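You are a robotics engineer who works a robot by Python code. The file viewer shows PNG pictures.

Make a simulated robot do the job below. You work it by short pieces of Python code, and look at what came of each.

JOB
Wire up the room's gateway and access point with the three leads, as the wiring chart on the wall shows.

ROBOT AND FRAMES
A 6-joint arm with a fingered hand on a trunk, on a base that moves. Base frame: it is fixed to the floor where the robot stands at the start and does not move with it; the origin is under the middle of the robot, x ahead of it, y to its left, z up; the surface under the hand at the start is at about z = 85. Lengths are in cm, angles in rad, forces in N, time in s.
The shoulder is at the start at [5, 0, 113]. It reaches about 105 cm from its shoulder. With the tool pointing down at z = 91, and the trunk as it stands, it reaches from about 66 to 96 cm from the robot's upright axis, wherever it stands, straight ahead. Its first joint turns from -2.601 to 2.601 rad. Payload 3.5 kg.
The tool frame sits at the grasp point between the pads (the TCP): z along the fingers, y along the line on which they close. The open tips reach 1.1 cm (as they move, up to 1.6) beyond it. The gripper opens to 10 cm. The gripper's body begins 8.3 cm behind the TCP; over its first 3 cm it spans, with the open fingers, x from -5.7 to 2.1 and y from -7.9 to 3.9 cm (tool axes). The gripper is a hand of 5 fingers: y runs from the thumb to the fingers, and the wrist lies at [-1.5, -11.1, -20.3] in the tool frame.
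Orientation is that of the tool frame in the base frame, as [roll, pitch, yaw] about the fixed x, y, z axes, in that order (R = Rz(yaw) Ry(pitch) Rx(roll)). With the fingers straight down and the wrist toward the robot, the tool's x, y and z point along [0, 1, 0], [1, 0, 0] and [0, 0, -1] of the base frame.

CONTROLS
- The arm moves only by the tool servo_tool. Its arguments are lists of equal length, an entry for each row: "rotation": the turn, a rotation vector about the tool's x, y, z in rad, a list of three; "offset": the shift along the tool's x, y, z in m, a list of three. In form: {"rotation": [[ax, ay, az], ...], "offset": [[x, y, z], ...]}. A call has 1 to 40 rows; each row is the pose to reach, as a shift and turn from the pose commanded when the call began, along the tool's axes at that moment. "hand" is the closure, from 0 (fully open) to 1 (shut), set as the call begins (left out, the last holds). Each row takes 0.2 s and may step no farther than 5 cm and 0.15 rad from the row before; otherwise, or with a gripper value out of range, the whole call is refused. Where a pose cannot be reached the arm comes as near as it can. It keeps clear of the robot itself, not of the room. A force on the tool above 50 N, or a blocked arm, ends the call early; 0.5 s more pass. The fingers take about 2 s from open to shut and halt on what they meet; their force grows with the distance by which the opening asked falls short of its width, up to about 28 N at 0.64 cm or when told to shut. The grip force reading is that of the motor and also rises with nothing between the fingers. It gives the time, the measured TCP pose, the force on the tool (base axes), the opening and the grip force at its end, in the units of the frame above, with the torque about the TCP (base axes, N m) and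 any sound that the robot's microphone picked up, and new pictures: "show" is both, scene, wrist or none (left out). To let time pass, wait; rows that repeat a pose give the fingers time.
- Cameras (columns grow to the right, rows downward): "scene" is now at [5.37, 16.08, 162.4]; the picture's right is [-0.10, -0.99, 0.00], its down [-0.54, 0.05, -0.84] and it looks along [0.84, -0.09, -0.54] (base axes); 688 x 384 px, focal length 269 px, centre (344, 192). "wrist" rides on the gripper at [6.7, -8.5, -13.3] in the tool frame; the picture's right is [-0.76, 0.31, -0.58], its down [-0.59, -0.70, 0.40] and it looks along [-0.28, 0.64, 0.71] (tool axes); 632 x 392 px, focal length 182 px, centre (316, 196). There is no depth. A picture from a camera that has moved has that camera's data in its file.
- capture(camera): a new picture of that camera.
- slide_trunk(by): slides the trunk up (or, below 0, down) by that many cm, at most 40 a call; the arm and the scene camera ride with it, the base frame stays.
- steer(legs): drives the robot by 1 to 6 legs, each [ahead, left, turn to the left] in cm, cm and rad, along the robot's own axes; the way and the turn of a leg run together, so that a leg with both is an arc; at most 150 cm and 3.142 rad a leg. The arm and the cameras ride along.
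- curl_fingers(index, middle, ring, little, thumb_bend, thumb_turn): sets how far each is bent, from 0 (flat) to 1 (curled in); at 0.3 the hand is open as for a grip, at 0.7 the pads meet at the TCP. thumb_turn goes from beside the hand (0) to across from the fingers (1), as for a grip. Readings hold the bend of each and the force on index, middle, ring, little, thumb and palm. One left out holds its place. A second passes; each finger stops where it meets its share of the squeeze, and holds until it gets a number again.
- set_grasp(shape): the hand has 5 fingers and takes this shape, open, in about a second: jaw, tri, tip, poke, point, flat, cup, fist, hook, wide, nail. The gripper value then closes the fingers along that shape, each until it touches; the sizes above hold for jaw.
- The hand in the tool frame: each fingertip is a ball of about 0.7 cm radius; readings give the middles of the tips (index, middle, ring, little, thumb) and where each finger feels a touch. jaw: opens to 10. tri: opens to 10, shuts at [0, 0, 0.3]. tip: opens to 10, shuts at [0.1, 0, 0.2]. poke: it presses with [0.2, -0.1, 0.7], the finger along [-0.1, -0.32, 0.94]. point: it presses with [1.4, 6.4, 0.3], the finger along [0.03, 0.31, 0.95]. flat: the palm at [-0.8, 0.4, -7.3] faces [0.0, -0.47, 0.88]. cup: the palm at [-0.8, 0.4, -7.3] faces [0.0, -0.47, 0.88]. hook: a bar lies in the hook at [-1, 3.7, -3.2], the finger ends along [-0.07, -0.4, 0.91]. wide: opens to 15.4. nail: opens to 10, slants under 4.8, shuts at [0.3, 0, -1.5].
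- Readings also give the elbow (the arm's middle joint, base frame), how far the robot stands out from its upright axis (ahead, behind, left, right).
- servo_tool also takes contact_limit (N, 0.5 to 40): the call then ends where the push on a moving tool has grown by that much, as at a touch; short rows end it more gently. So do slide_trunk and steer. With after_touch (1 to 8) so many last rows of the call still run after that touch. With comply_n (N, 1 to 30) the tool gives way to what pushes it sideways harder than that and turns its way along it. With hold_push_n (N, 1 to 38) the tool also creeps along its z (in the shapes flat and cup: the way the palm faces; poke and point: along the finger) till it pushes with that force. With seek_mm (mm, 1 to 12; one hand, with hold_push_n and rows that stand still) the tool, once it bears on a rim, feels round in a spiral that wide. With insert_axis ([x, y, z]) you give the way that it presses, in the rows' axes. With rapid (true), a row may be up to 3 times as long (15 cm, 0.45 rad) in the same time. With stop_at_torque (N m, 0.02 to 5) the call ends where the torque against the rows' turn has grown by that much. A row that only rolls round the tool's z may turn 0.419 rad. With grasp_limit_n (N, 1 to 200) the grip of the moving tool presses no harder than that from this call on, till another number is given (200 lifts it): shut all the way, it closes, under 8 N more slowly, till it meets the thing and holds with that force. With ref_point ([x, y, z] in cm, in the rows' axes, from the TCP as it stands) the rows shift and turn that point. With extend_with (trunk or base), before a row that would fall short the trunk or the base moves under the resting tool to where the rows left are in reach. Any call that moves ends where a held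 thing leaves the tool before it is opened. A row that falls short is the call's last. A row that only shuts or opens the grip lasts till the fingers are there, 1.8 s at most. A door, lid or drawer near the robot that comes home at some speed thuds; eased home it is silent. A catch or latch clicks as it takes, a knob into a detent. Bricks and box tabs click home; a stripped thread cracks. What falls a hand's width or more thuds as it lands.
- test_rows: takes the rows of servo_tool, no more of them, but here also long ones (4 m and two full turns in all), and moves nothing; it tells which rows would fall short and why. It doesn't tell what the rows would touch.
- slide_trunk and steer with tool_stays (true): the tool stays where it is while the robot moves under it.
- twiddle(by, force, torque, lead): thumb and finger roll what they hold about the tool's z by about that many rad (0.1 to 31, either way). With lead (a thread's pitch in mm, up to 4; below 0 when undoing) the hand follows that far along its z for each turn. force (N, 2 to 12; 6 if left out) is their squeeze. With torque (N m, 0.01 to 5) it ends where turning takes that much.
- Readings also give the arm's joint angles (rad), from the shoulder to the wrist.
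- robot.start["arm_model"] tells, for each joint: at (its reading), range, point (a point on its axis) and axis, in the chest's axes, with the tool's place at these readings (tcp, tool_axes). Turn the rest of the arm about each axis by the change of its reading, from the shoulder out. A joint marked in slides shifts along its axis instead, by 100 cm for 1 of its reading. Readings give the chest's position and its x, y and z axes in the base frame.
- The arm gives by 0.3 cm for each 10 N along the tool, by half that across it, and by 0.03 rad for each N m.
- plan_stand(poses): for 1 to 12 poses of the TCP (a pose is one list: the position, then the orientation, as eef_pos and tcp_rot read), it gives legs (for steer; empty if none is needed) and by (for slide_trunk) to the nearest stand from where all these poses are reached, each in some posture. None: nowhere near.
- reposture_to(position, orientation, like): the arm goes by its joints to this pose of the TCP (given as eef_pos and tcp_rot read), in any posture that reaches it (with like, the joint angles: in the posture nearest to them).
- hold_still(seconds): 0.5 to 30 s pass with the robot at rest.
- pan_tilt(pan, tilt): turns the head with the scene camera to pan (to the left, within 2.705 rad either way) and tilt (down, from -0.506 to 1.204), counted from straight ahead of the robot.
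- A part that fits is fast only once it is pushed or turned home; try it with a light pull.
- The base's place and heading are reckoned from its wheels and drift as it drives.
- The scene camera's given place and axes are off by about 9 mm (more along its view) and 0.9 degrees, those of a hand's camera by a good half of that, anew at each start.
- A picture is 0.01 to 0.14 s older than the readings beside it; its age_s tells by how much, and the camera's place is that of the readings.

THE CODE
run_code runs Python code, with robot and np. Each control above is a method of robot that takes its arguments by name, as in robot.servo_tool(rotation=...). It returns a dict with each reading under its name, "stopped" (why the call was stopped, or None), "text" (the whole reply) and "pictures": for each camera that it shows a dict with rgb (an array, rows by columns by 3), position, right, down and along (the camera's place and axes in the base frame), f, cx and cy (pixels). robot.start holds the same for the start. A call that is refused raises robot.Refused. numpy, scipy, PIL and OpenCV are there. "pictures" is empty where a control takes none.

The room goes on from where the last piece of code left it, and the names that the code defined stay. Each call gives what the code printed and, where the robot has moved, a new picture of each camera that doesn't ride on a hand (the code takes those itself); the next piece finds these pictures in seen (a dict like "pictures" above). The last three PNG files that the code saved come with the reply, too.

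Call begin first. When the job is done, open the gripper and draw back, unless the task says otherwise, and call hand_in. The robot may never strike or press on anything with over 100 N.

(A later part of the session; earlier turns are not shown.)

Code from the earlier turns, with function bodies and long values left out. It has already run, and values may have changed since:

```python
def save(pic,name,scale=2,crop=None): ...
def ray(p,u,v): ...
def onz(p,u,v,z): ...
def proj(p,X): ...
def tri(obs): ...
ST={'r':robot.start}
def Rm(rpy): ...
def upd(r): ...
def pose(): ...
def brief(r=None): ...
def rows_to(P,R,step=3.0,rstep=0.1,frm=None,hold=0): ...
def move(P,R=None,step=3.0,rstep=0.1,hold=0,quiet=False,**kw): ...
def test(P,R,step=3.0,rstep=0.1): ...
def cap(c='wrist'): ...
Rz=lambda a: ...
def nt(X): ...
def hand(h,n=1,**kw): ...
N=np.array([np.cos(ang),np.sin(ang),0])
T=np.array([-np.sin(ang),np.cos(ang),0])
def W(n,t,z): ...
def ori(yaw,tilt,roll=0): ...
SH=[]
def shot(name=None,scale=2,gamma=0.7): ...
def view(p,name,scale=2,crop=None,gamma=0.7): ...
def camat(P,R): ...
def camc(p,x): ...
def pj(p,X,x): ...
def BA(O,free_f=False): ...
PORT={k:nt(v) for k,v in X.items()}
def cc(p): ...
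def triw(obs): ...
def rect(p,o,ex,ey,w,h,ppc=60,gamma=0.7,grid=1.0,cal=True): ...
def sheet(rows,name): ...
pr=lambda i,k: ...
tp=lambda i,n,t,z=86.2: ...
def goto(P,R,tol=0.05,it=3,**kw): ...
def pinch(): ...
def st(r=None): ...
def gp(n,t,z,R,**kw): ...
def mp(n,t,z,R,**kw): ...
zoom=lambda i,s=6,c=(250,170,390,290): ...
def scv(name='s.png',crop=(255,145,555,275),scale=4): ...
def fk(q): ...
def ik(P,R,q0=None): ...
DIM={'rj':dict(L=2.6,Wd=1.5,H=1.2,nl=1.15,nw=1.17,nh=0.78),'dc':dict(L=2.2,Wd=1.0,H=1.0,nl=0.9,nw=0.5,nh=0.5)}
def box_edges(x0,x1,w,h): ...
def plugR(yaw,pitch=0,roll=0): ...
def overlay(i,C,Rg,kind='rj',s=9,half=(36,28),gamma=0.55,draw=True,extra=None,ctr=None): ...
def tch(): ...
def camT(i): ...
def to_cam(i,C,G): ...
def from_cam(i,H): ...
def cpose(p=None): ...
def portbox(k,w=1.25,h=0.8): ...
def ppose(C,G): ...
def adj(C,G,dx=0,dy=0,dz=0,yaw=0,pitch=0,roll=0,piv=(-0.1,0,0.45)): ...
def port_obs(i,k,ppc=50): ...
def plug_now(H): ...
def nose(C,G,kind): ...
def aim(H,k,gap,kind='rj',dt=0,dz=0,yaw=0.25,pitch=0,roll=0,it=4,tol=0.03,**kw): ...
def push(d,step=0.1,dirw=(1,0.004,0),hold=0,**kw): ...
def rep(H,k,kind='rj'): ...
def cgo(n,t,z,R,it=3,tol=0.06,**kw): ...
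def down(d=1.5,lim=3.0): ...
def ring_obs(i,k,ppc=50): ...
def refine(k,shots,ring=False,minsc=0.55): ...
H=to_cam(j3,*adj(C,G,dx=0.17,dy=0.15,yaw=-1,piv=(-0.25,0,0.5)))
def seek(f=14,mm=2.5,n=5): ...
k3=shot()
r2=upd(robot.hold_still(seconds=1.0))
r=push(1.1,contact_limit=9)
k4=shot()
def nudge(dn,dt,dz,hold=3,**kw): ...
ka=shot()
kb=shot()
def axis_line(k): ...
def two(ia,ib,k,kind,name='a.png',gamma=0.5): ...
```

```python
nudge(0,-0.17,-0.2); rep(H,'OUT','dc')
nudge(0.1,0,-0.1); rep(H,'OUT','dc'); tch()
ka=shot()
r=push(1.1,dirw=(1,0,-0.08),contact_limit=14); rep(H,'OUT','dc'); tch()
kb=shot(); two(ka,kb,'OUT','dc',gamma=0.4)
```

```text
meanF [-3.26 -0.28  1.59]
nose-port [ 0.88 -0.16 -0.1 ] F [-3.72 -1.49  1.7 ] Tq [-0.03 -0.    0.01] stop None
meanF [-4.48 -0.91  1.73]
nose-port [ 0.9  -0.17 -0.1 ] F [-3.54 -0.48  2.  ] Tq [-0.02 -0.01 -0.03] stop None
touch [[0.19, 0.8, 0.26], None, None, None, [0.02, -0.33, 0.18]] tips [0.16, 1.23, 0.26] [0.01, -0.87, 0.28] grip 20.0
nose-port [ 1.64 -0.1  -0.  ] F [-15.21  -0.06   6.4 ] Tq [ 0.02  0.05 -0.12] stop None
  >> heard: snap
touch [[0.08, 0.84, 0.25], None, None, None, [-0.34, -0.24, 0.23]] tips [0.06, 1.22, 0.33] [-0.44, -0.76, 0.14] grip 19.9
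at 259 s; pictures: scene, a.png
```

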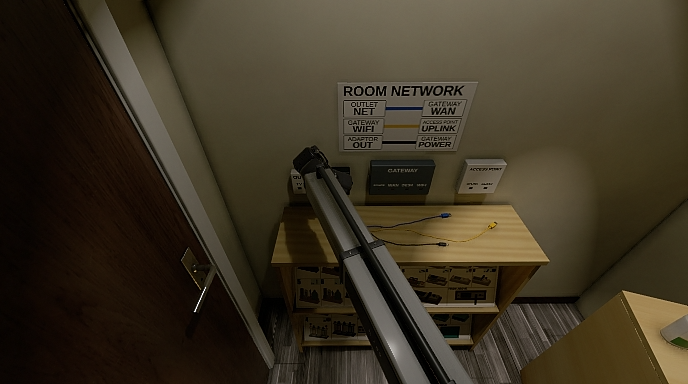

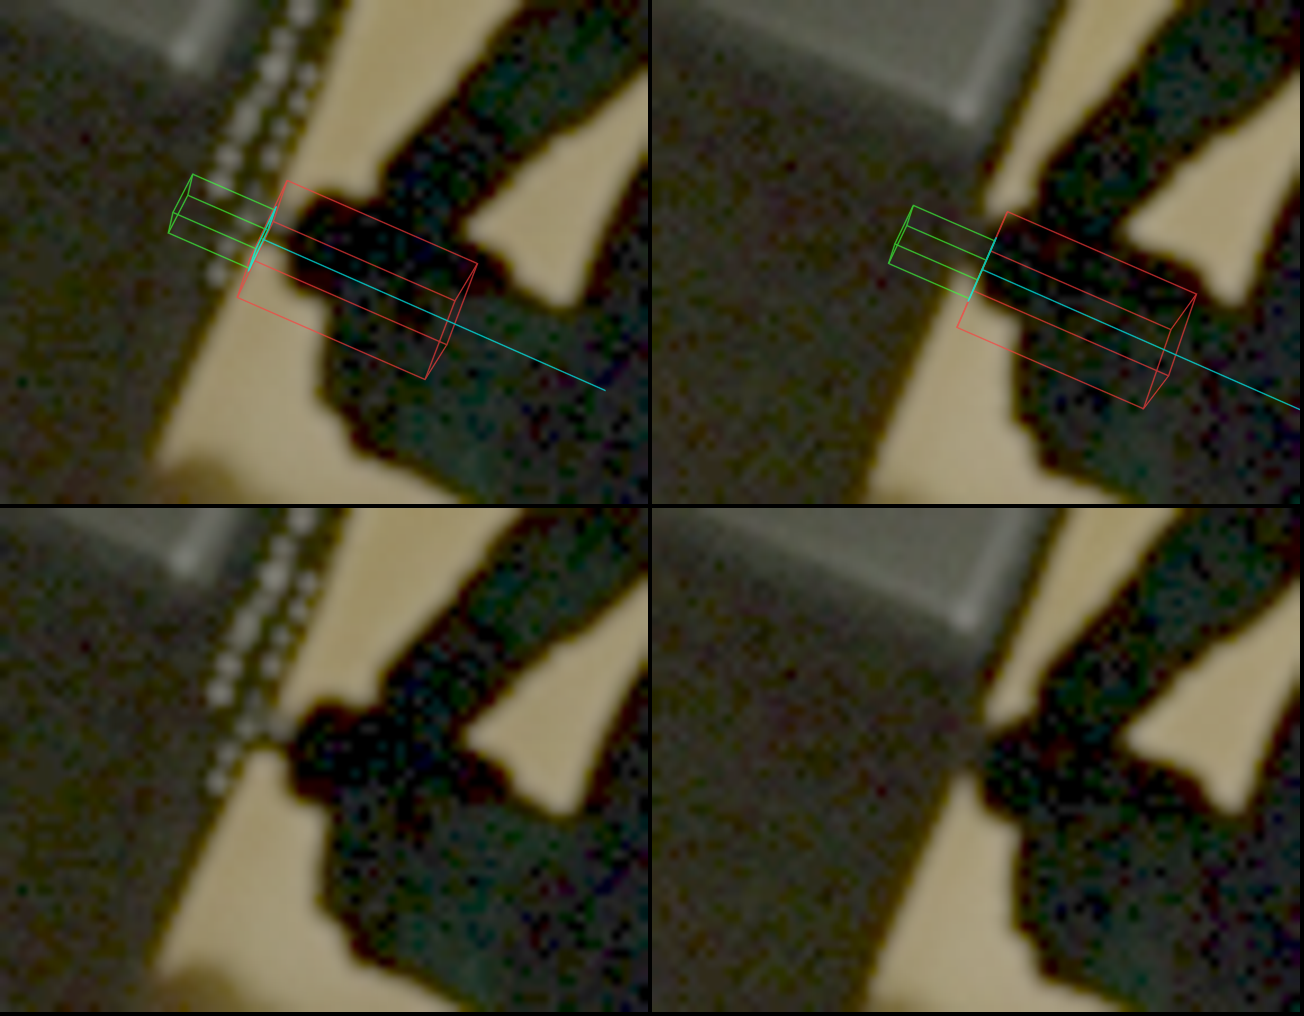

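```python
def meanF(s=0.6):
    r=upd(robot.hold_still(seconds=s)); return nt(np.array(r.get('mean force',r['wrist_force'])))
def unload(tol=1.2,it=6,target=(0,0,0.3)):
    for j in range(it):
        F=meanF()-np.array(target)
        if np.linalg.norm(F)<tol: break
        d=np.clip(F/np.array([28,22,30]),-0.35,0.35); push(np.linalg.norm(d),step=0.08,dirw=d,hold=1)
    print('unloaded',meanF())
def pulltest(k,kind):
    unload(); rep(H,k,kind)
    for j in range(4):
        push(-0.07,step=0.04,hold=1); F=meanF()
        if F[0]>2.0: break
    print('pull',F); rep(H,k,kind)
    r=push(0.7,step=0.07,contact_limit=11); rep(H,k,kind); unload(1.5,target=(-1,0,0.3))
def letgo(h=0.74):
    hand(h,3); st()
    P,R=pose(); move(P+W(-0.8,0,2.5),R,step=0.7,quiet=True,contact_limit=4); st()
    if not ST['r']['stopped']: move(P+W(-5,0,6),R,step=1.5,quiet=True); st()
pulltest('OUT','dc')
```

```text
unloaded [-0.67 -0.75  0.43]
nose-port [ 1.41 -0.09 -0.08] F [-0.63 -0.64  1.4 ] Tq [-0.02  0.   -0.06] stop None
pull [ 2.36 -1.63  0.3 ]
nose-port [ 1.3   0.02 -0.18] F [ 2.44 -0.64  0.1 ] Tq [ 0.02 -0.   -0.08] stop None
nose-port [ 1.58 -0.13 -0.12] F [-9.45 -0.82 -0.6 ] Tq [ 0.01  0.03 -0.16] stop None
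unloaded [-1.85  0.29  0.01]
at 278 s; pictures: scene
```

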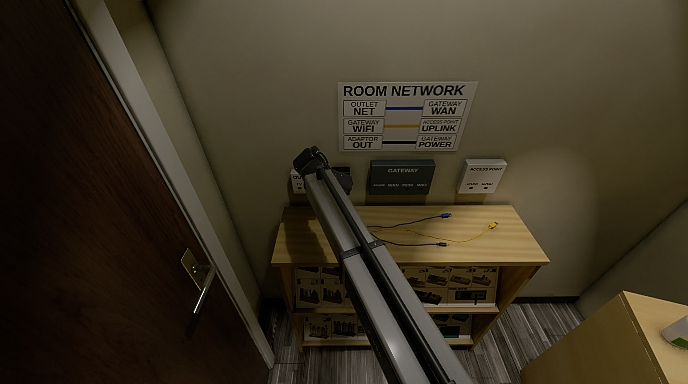

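```python
hand(0.76,3); st(); ka=shot()
letgo(0.76); kb=shot('b.png')
def seated(ids,k,kind,name='a.png',gamma=0.4):
    d=DIM[kind]; Cs=W(*(PORT[k]-[d['L']/2,0,0]))
    sheet([[overlay(i,Cs,plugR(0.25),kind,gamma=gamma) for i in ids],[overlay(i,Cs,plugR(0),kind,draw=False,gamma=gamma) for i in ids]],name)
seated((ka,kb),'OUT','dc')
```

```text
t 279.5 tcp [77.24 43.54 96.49] pinch [77.37 43.59 96.12] yaw 0.9 tilt 21.8 roll -4.1 F [ 0.13 -0.06 -0.2 ] open 2.27 ff [0.1, 0.0, 0.0, 0.0, 0.0, 0.1] stop None []
t 280.7 tcp [77.24 43.54 96.5 ] pinch [77.37 43.59 96.13] yaw 0.9 tilt 21.8 roll -4.1 F [-0.22 -0.6  -0.8 ] open 2.27 ff [0.0, 0.0, 0.1, 0.0, 0.1, 0.0] stop None []
t 282.1 tcp [76.52 43.53 98.98] pinch [76.66 43.58 98.61] yaw 0.9 tilt 21.8 roll -4.1 F [-0.12 -0.57 -0.3 ] open 2.27 ff [0.0, 0.1, 0.0, 0.1, 0.0, 0.1] stop None []
t 283.4 tcp [ 71.96  43.45 102.52] pinch [ 72.1   43.5  102.15] yaw 0.9 tilt 21.8 roll -4.1 F [-0.5 -0.7  0. ] open 2.27 ff [0.1, 0.0, 0.1, 0.0, 0.1, 0.0] stop None []
at 284 s; pictures: scene, b.png, a.png
```

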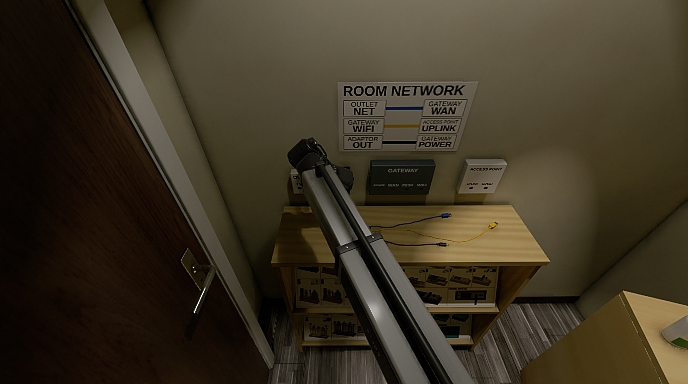

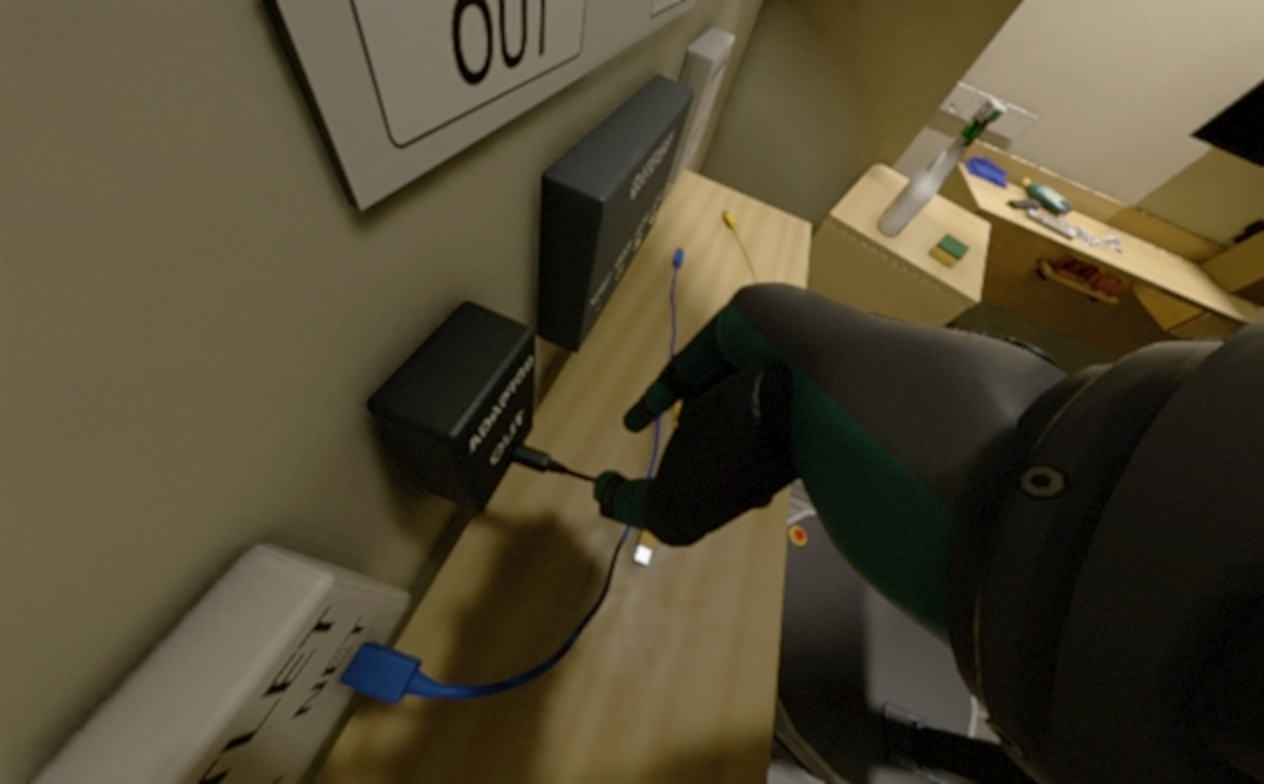

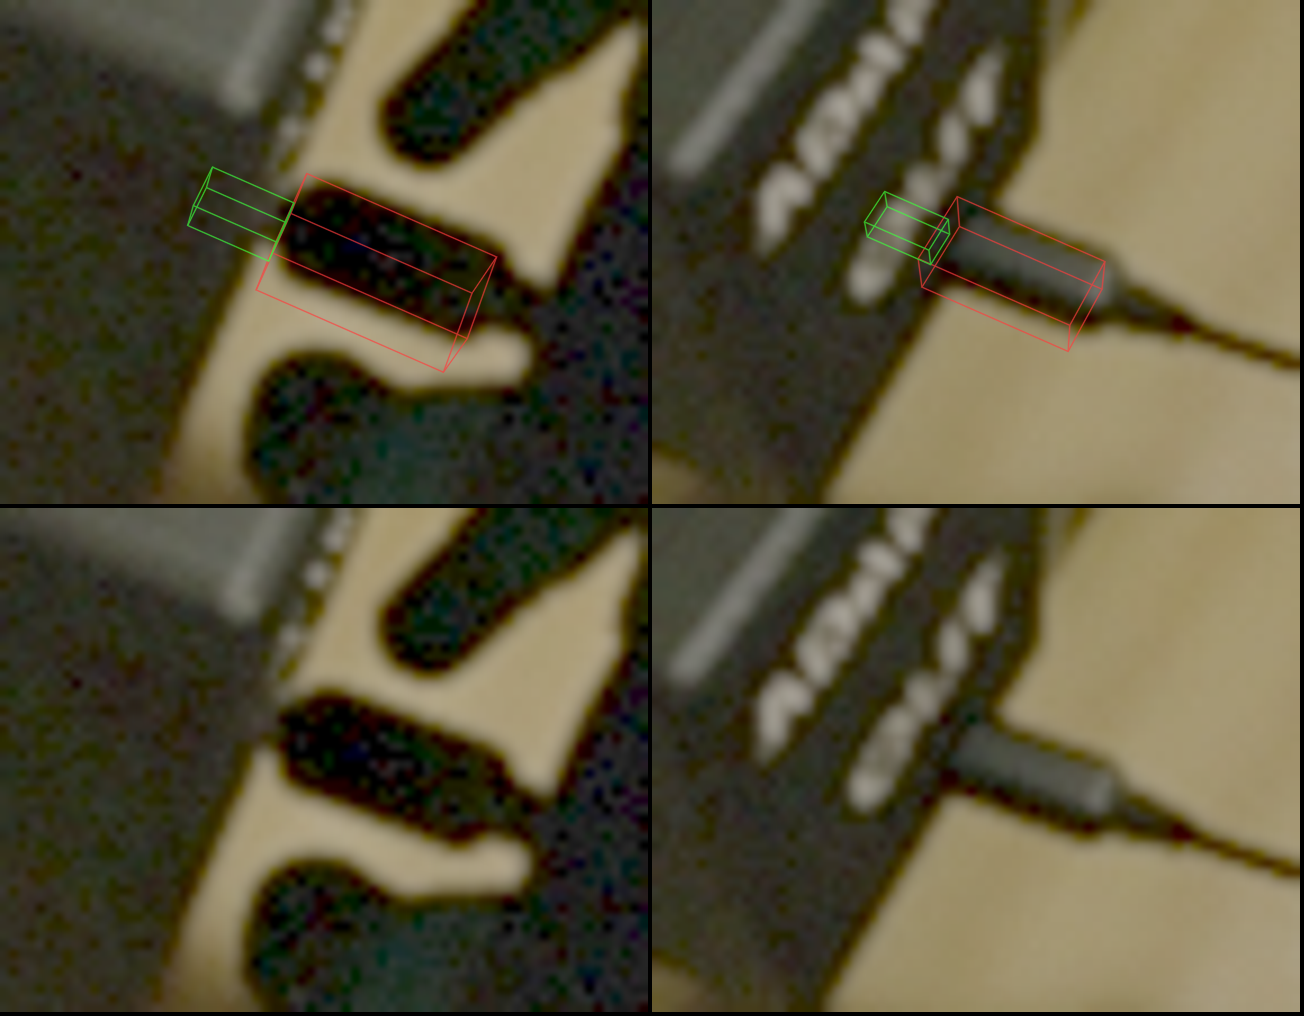

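```python
Rg=ori(0.25,28)
cgo(76.2,43.4,98.3,Rg); cgo(76.75,43.38,95.98,Rg,step=0.5,contact_limit=3)
k0=shot()
hand(1.0,1,grasp_limit_n=24); hand(1.0,5); st(); tch(); print(meanF())
```

```text
cam pinch [76.23 43.36 98.33]
t 285.5 tcp [76.03 43.58 98.56] pinch [76.2  43.6  98.21] yaw 0.1 tilt 27.7 roll -0.3 F [0.79 0.17 0.4 ] open 2.27 ff [0.1, 0.1, 0.1, 0.0, 0.0, 0.1] stop None []
cam pinch [76.76 43.46 96.13]
t 288.2 tcp [76.63 43.46 96.41] pinch [76.81 43.48 96.06] yaw 0.2 tilt 27.9 roll -0.1 F [ 0.13 -0.06  0.  ] open 2.27 ff [0.0, 0.0, 0.1, 0.0, 0.0, 0.1] stop None []
t 291.8 tcp [76.63 43.46 96.4 ] pinch [76.8  43.43 96.22] yaw 0.2 tilt 27.9 roll -0.1 F [ 0.07 -0.19 -0.1 ] open 0.54 ff [22.4, 0.1, 0.1, 0.1, 22.3, 0.0] stop None []
touch [[0.06, 0.72, 0.26], None, None, None, [0.06, -0.44, 0.15]] tips [0.06, 1.08, 0.27] [0.06, -1.02, 0.21] grip 24.3
[-0.11  0.06 -0.09]
at 292 s; pictures: scene
```

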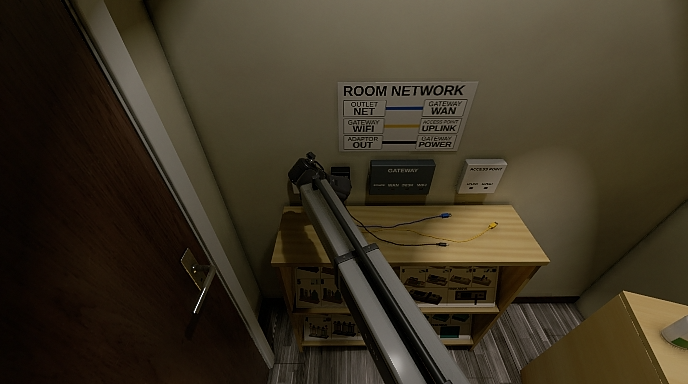

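```python
r=push(1.3,step=0.1,dirw=(1,0,-0.05),contact_limit=20); st(); tch(); print(r.get('heard'))
k1=shot()
unload(1.5,target=(-1,0,0))
hand(0.76,3); k2=shot()
d=DIM['dc']; Cs=W(*(PORT['OUT']-[1.1,0,0]))
sheet([[rect(SH[i],Cs,-T,N,3,5,110,0.45,0.5) for i in (ka,k0,k1,k2)]],'a.png')
```

```text
t 295.3 tcp [77.33 43.6  96.48] pinch [77.14 43.45 96.15] yaw -0.1 tilt 27.6 roll -0.2 F [-16.71   1.22   2.2 ] open 0.49 ff [22.9, 0.0, 0.0, 0.1, 25.9, 0.0] stop None []
touch [[0.06, 0.66, 0.35], None, None, None, [-0.57, -0.41, 0.12]] tips [0.06, 1.08, 0.27] [-0.7, -0.79, 0.13] grip 24.1
None
unloaded [-2.08  0.24 -0.16]
at 305 s; pictures: scene, a.png
```

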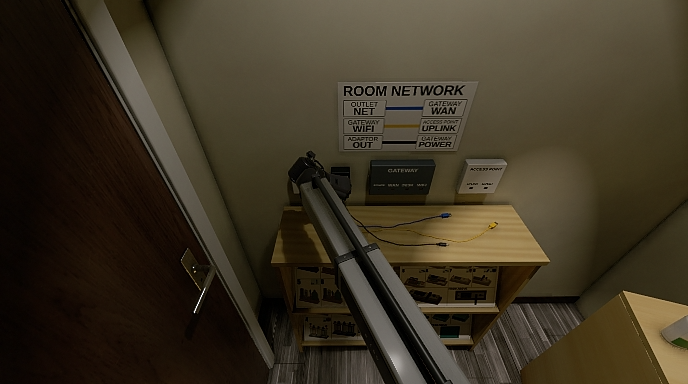

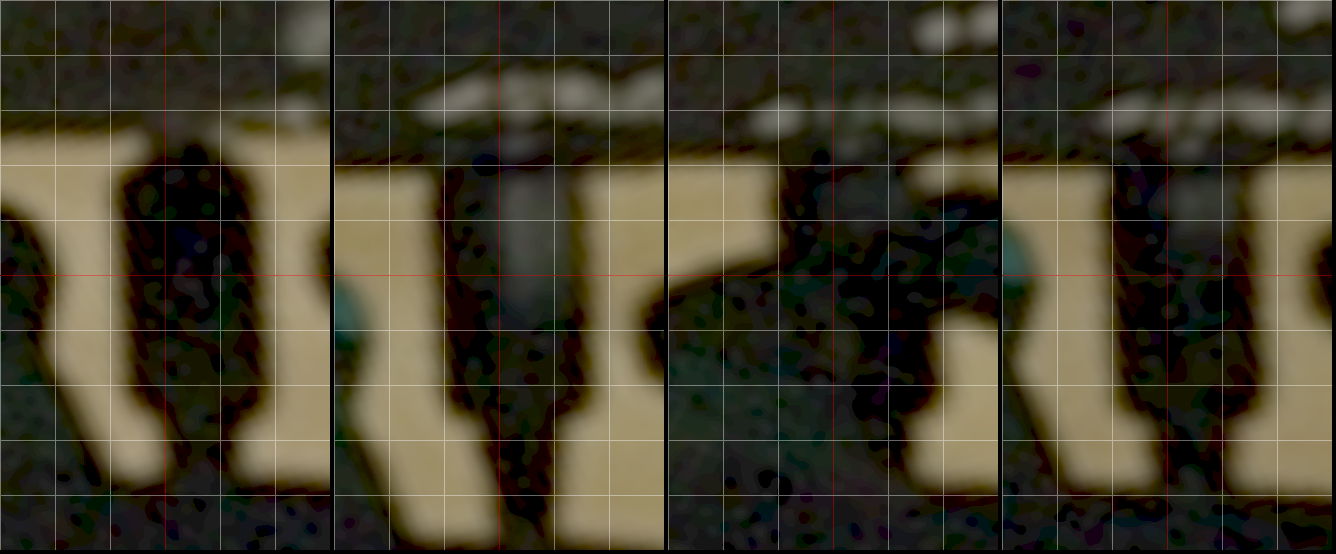

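```python
letgo(0.76)
mp(64,36,104,ori(40,22)); mp(62,14,102,ori(80,15)); mp(61,4,96,ori(90,10))
a=shot('a.png')
def top(i,n,t,w=16,h=10,ppc=60,z=86.0): return rect(SH[i],W(n,t,z),-T,N,w,h,ppc)
sheet([[top(a,63,8,20,14)]],'b.png')
s3=scv()
```

```text
t 305.4 tcp [77.1  43.54 96.44] pinch [77.27 43.55 96.15] yaw 0.2 tilt 27.9 roll -0.2 F [-0.18 -0.7   0.4 ] open 2.88 ff [0.1, 0.1, 0.0, 0.1, 0.0, 0.0] stop None []
t 306.9 tcp [76.33 43.53 98.82] pinch [76.5  43.54 98.53] yaw 0.2 tilt 27.9 roll -0.2 F [ 0.   0.  -0.2] open 2.88 ff [0.0, 0.1, 0.1, 0.1, 0.0, 0.0] stop None []
t 308.1 tcp [ 72.04  43.59 102.55] pinch [ 72.21  43.61 102.26] yaw 0.2 tilt 27.9 roll -0.2 F [-1.04 -0.04  0.1 ] open 2.88 ff [0.1, 0.0, 0.0, 0.0, 0.0, 0.0] stop None []
t 310.1 tcp [ 63.94  35.77 104.27] pinch [ 64.04  35.88 103.96] yaw 40.0 tilt 22.5 roll 0.0 F [-0.19  0.25  0.1 ] open 2.88 ff [0.0, 0.0, 0.1, 0.1, 0.0, 0.1] stop None []
t 312.2 tcp [ 61.87  13.92 102.16] pinch [ 61.87  14.02 101.84] yaw 79.9 tilt 14.8 roll -0.3 F [ 0.16 -0.47  0.3 ] open 2.88 ff [0.1, 0.0, 0.0, 0.1, 0.1, 0.1] stop None []
t 314.1 tcp [61.01  3.95 96.45] pinch [61.    4.03 96.12] yaw 89.8 tilt 10.1 roll -0.3 F [ 0.13 -0.38  0.9 ] open 2.88 ff [0.0, 0.0, 0.0, 0.0, 0.0, 0.1] stop None []
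at 315 s; pictures: scene, a.png, b.png, s.png
```

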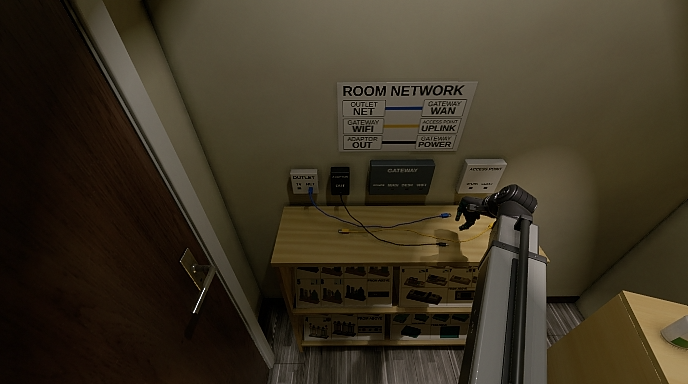

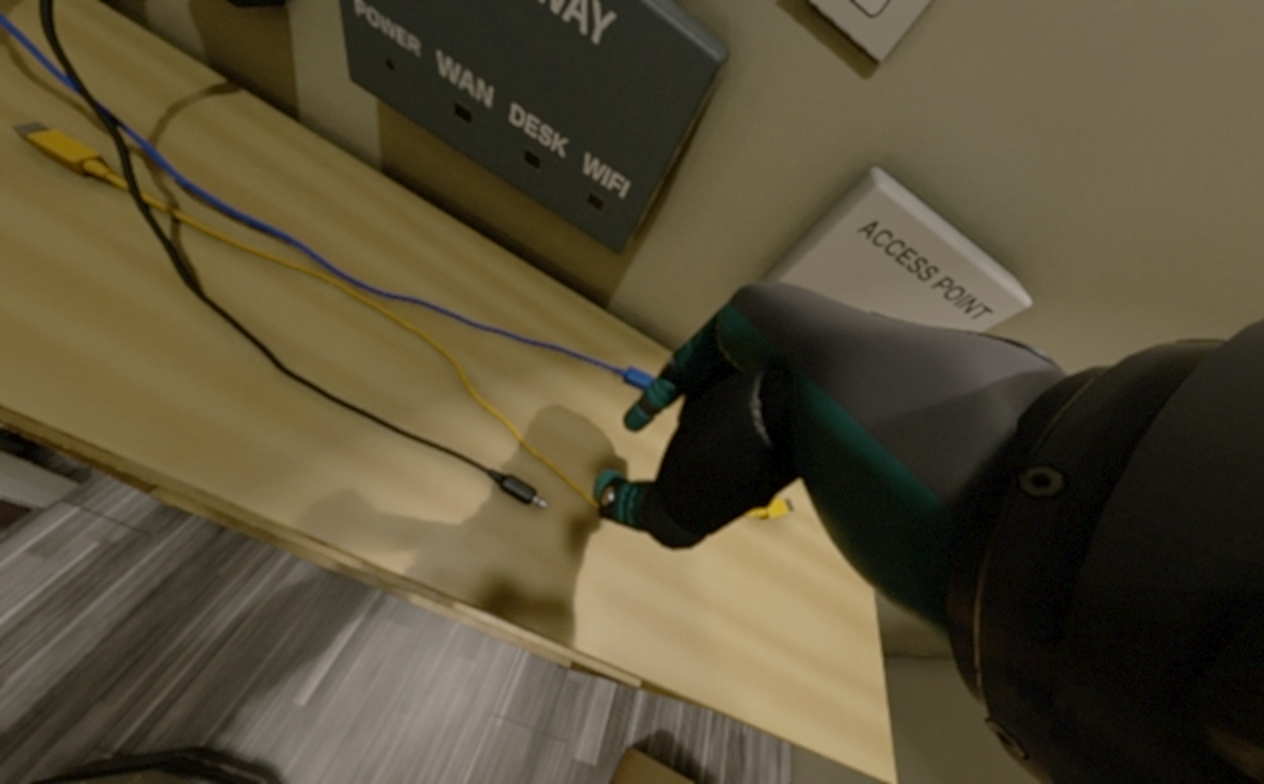

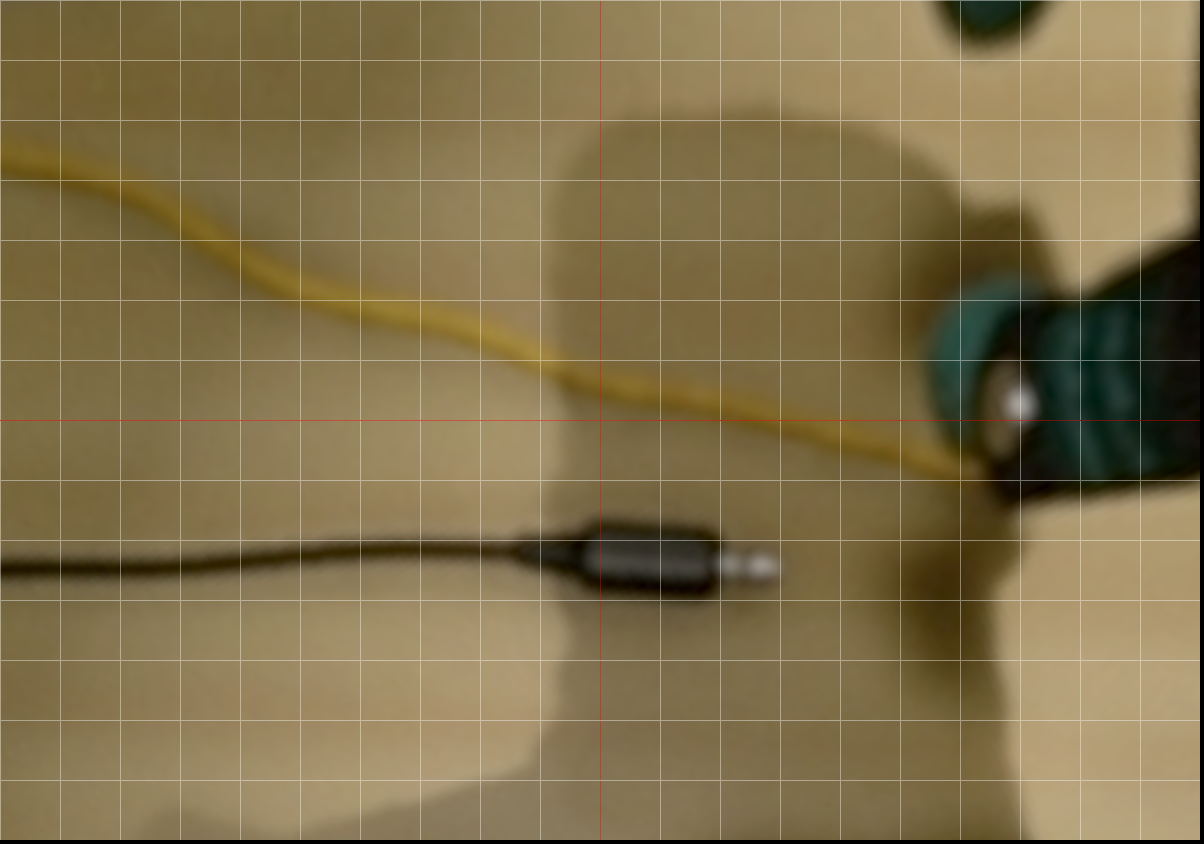

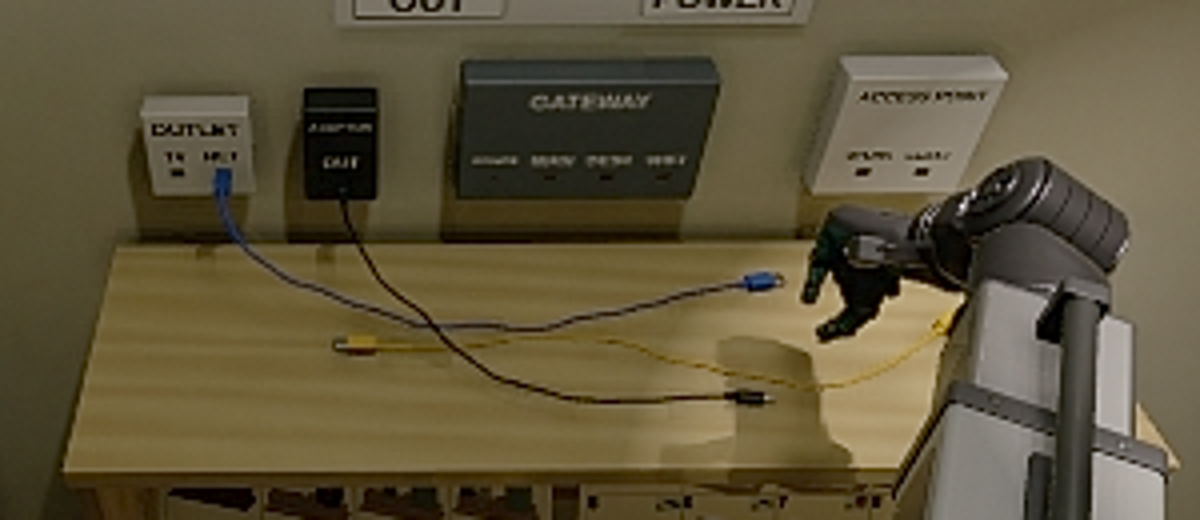

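```python
hand(0.78,2)
Rr=ori(87,10,2)
print(ik(W(62.5,15,86.1),ori(145,10)))
cgo(60.7,7.25,88,Rr,step=2); cgo(60.7,7.25,86.6,Rr,it=2); down(1.5,3)
i0=shot()
hand(1.0,1,grasp_limit_n=12); hand(1.0,5); st(); tch()
i1=shot()
C0=W(60.75,7.2,85.5);G0=plugR(-93)
sheet([[overlay(i,C0,G0,'dc') for i in (i0,i1)]],'a.png')
```

```text
(array([ 0.34,  1.46,  0.  ,  0.15,  0.67, -1.46, -1.32]), True)
cam pinch [60.8   7.28 88.03]
t 318.5 tcp [60.81  7.17 88.33] pinch [60.72  7.17 88.03] yaw 87.0 tilt 10.1 roll -2.1 F [-0.22  0.35  0.4 ] open 2.52 ff [0.0, 0.0, 0.1, 0.0, 0.0, 0.1] stop None []
cam pinch [60.74  7.26 86.65]
t 319.7 tcp [60.67  7.11 86.92] pinch [60.57  7.1  86.62] yaw 86.9 tilt 9.8 roll -2.1 F [0.79 0.17 0.2 ] open 2.52 ff [0.0, 0.0, 0.0, 0.1, 0.0, 0.1] stop None []
cam pinch [60.75  7.29 85.91]
t 322.3 tcp [60.8   7.01 86.07] pinch [60.71  7.06 85.76] yaw 86.9 tilt 9.8 roll -2.1 F [ 0.04 -0.41  0.6 ] open 2.65 ff [0.0, 0.0, 0.0, 0.0, 0.3, 0.0] stop stopped in row 10: the force on the tool changed by as much as was asked; the commanded pose now lies on the row's line, as far along as the tool got []
touch None tips [0.02, 1.74, 0.28] [-0.04, -1.89, 0.35] grip 0.1
t 325.7 tcp [60.79  7.02 86.08] pinch [61.09  7.14 85.8 ] yaw 86.8 tilt 9.8 roll -2.1 F [-0.35  0.09  0.3 ] open 0.81 ff [5.3, 0.0, 0.0, 0.0, 5.6, 0.0] stop None []
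touch [[0.09, 0.88, 0.36], None, None, None, [-0.01, -0.23, 0.25]] tips [0.19, 1.43, 0.32] [-0.01, -0.83, 0.26] grip 5.2
at 326 s; pictures: scene, a.png
```

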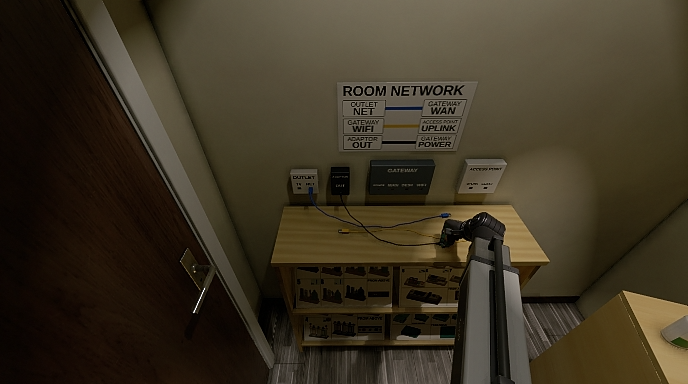

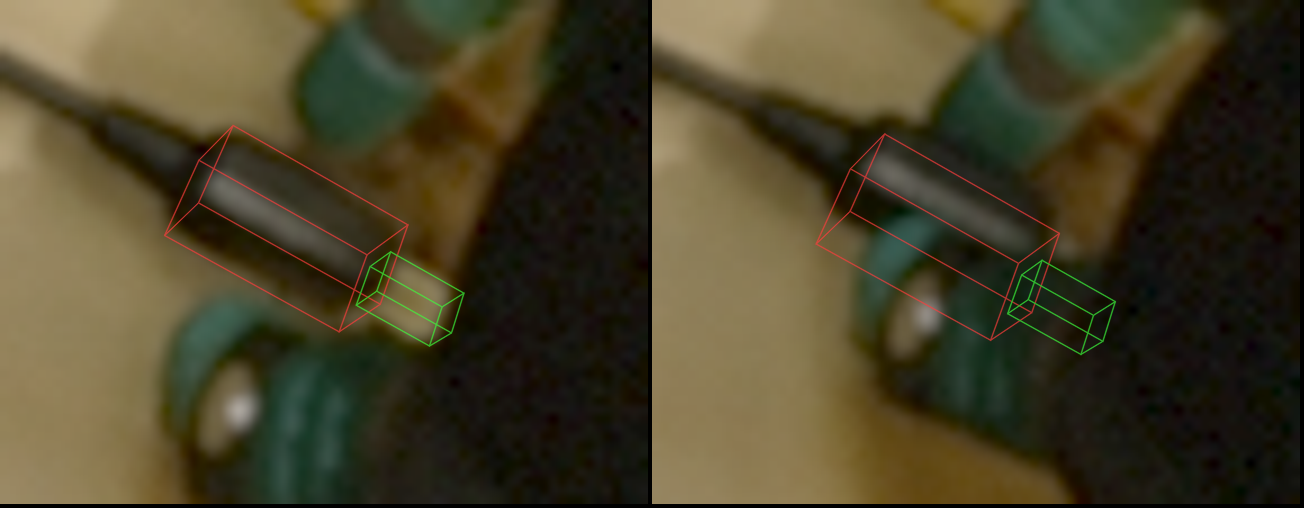

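```python
mp(60.7,7.5,88,Rr,step=0.8); tch()
Rq=ori(147,10,2)
mp(62,11,88.5,ori(120,10,2),step=1,rstep=0.06)
mp(62.5,15,87.2,Rq,step=1,rstep=0.06); tch()
i1=shot()
down(2,2.5)
hand(0.74,3)
i2=shot()
P,R=pose(); move(P+[0,0,7],R,step=1.5,quiet=True); st()
mp(60,19,96,ori(110,10))
i3=shot('b.png')
sheet([[zoom(i1,5),zoom(i2,5)],[top(i3,62,17,20,12)]],'a.png')
s3=scv()
```

```text
t 327.2 tcp [60.66  7.58 88.4 ] pinch [60.96  7.7  88.12] yaw 87.3 tilt 9.6 roll -2.1 F [-0.31 -0.32 -0.2 ] open 0.8 ff [5.3, 0.0, 0.0, 0.0, 5.1, 0.0] stop None []
touch [[0.03, 0.84, 0.29], None, None, None, [-0.02, -0.31, 0.32]] tips [0.19, 1.43, 0.32] [-0.01, -0.83, 0.26] grip 4.8
t 329.7 tcp [62.24 10.83 88.82] pinch [62.34 11.12 88.54] yaw 119.8 tilt 10.4 roll -1.4 F [-0.69 -0.77  0.6 ] open 0.78 ff [5.1, 0.0, 0.0, 0.1, 5.1, 0.1] stop None []
t 331.7 tcp [62.44 15.02 87.43] pinch [62.4  15.33 87.15] yaw 146.9 tilt 9.9 roll -2.2 F [0.34 0.54 0.6 ] open 1.67 ff [4.6, 0.1, 0.1, 0.1, 4.7, 0.0] stop None []
touch [[0.06, 0.89, 0.39], None, None, None, [0.07, -0.33, 0.16]] tips [0.19, 1.43, 0.32] [0.12, -0.95, 0.29] grip 4.9
cam pinch [62.43 15.23 85.89]
t 335.7 tcp [62.52 15.08 86.28] pinch [62.54 15.3  85.98] yaw 146.9 tilt 9.7 roll -2.2 F [0.92 0.1  1.1 ] open 0.75 ff [6.3, 0.0, 0.0, 0.1, 7.4, 0.0] stop stopped in row 15: the force on the tool changed by as much as was asked; the commanded pose now lies on the row's line, as far along as the tool got []
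touch [[0.12, 0.92, 0.35], None, None, None, [-0.08, -0.42, 0.4]] tips [0.1, 1.26, 0.29] [0.0, -0.85, 0.32] grip 6.6
t 339.1 tcp [62.5  15.05 88.88] pinch [62.45 15.02 88.55] yaw 146.9 tilt 9.7 roll -2.2 F [ 0.06  0.44 -1.2 ] open 2.48 ff [0.0, 0.1, 0.0, 0.0, 0.1, 0.1] stop None []
t 341.1 tcp [60.03 19.1  96.29] pinch [59.99 19.11 95.96] yaw 110.3 tilt 10.4 roll 0.0 F [ 0.52 -0.88 -0.1 ] open 2.48 ff [0.0, 0.2, 0.0, 0.0, 0.0, 0.1] stop None []
at 342 s; pictures: scene, b.png, a.png, s.png
```

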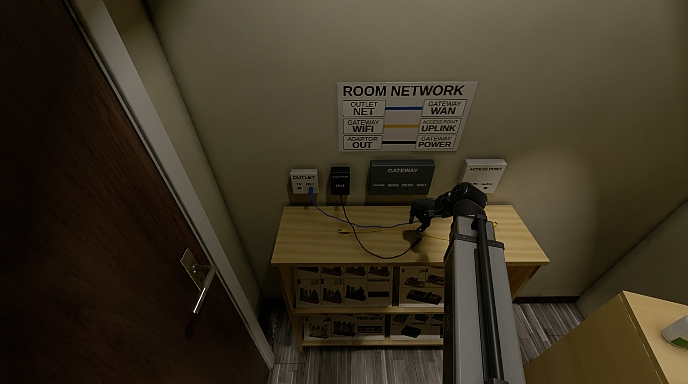

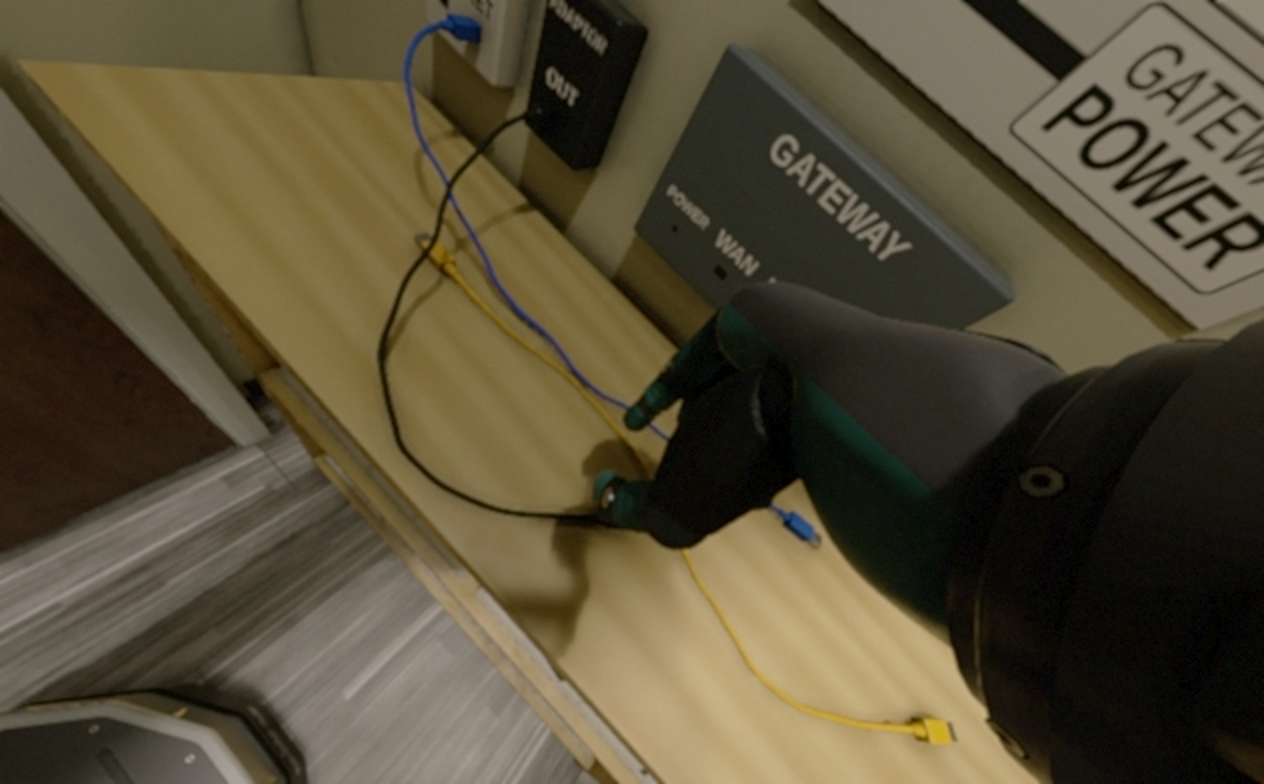

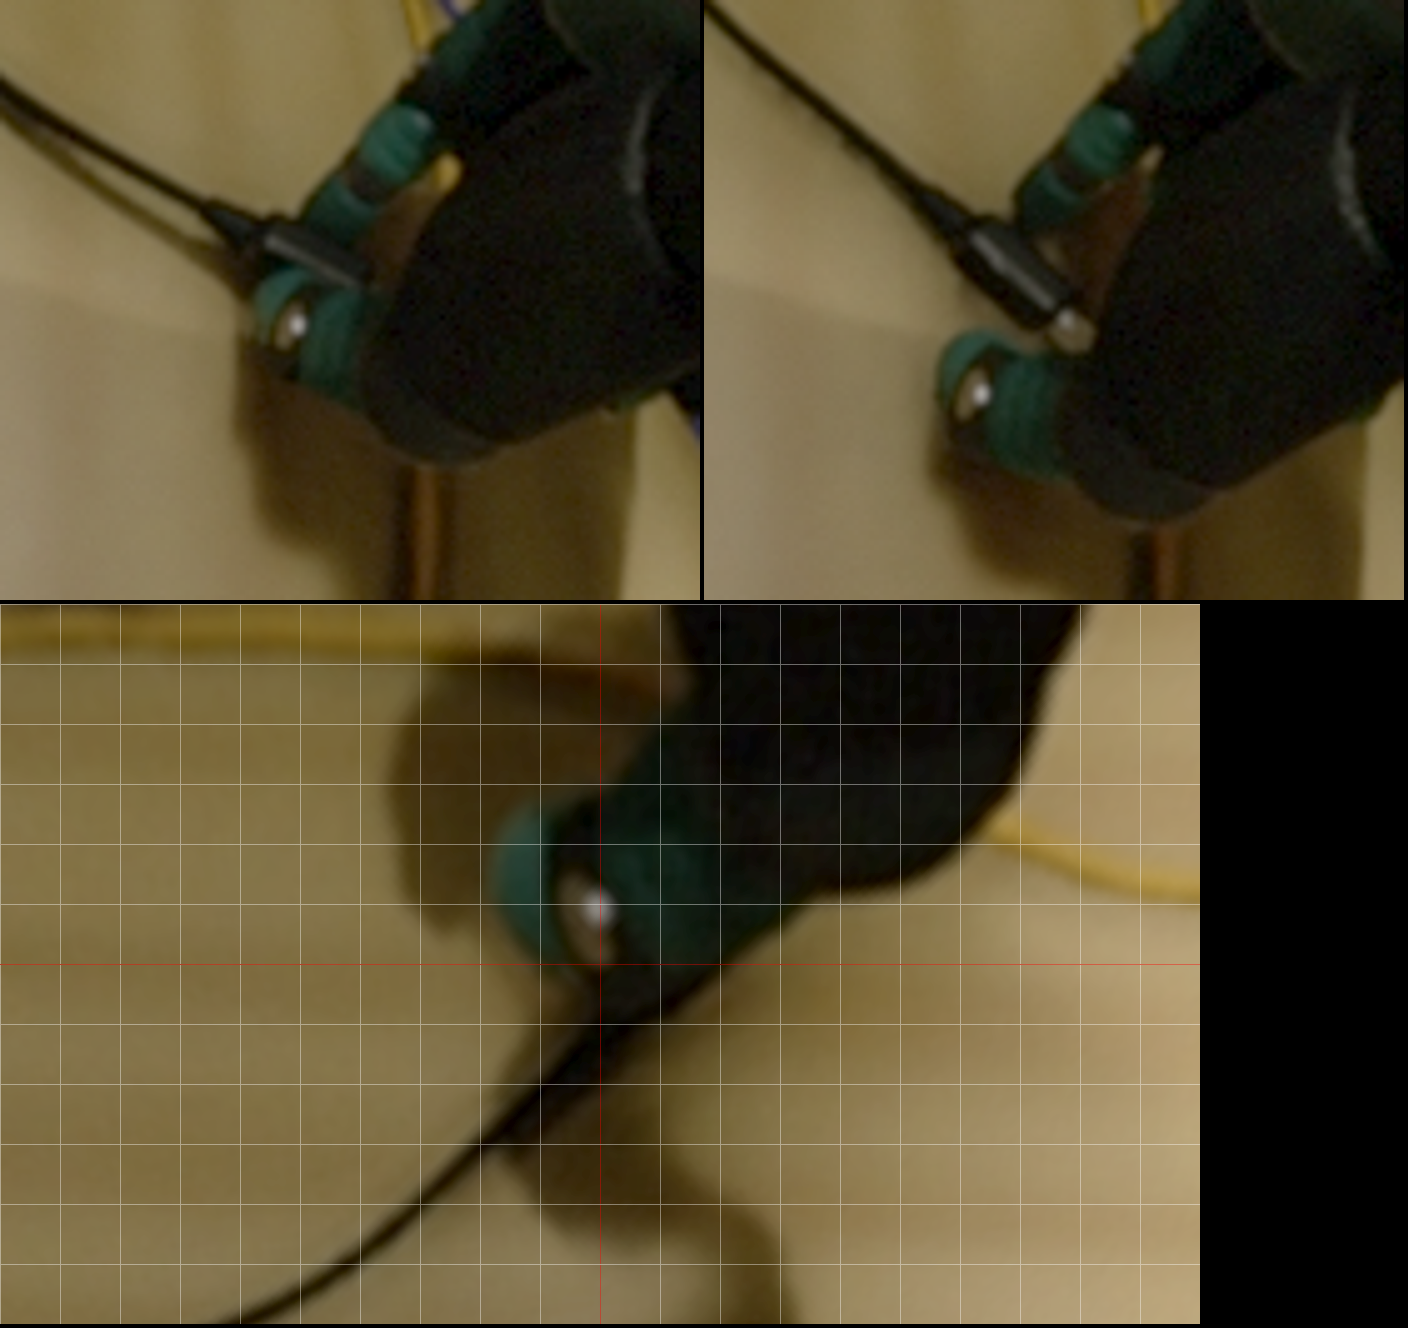

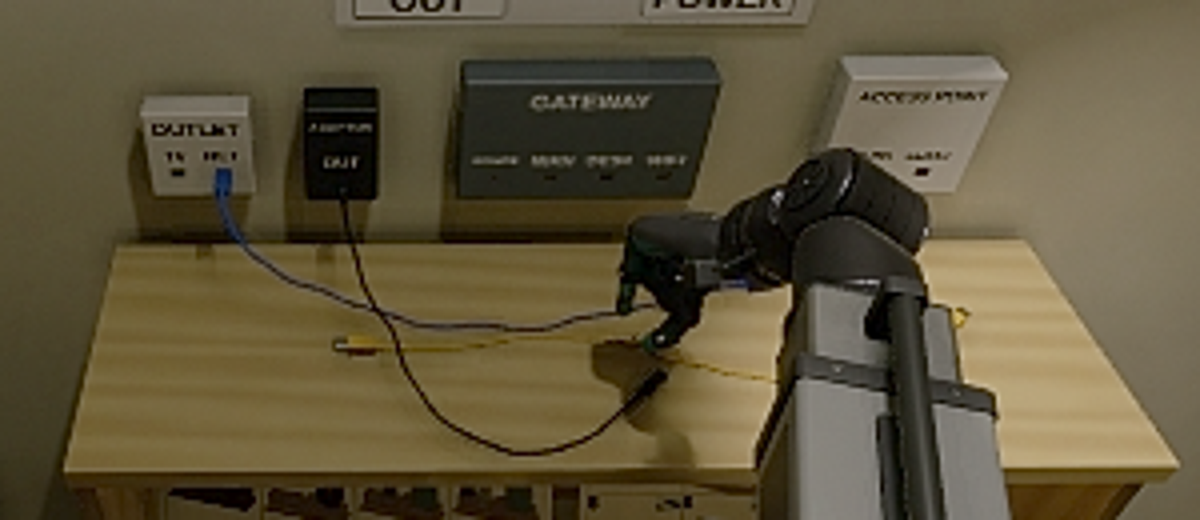

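```python
Rp=ori(-46,22,4)
print(ik(W(62.5,15,86.3),Rp,[0,1.5,0,.1,-.8,-1.5,2.4]))
mp(68,15,98,ori(60,20)); a0=shot(); mp(68,15,98,ori(10,22)); a1=shot()
mp(64,16,96,ori(-30,22,2)); mp(61.5,16,90,Rp); print(ST['r']['joint angles'])
a=shot('b.png')
def fitplug(i,n,t,yaw,kind): 
    z=85.0+DIM[kind]['H']/2; return W(n,t,z),plugR(yaw)
sheet([[top(a,62.5,15,10,8,80,85.5),overlay(a,*fitplug(a,62.5,15,-46,'dc'),'dc')]],'a.png')
```

```text
(array([-0.07,  1.45,  0.  ,  0.15, -0.63, -1.7 ,  2.58]), True)
t 343.7 tcp [67.87 14.62 98.27] pinch [67.88 14.71 97.95] yaw 59.7 tilt 19.6 roll 0.0 F [ 0.22 -0.35  0.  ] open 2.48 ff [0.0, 0.1, 0.0, 0.0, 0.0, 0.0] stop None []
t 346.9 tcp [67.92 14.9  98.22] pinch [68.01 14.96 97.9 ] yaw 9.7 tilt 22.2 roll 0.0 F [-0.15 -0.48  0.6 ] open 2.48 ff [0.0, 0.0, 0.0, 0.0, 0.0, 0.0] stop None []
t 349.2 tcp [63.86 16.01 96.38] pinch [63.97 16.01 96.06] yaw -29.6 tilt 21.9 roll -2.0 F [-0.35 -0.22 -0.2 ] open 2.48 ff [0.0, 0.0, 0.1, 0.0, 0.0, 0.1] stop None []
t 350.1 tcp [61.28 16.09 90.2 ] pinch [61.39 16.06 89.89] yaw -46.2 tilt 22.2 roll -3.9 F [0.08 0.98 0.3 ] open 2.48 ff [0.0, 0.0, 0.0, 0.0, 0.1, 0.0] stop None []
[-0.091, 1.508, 0.0, 0.131, -0.63, -1.759, 2.566]
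at 351 s; pictures: scene, b.png, a.png
```

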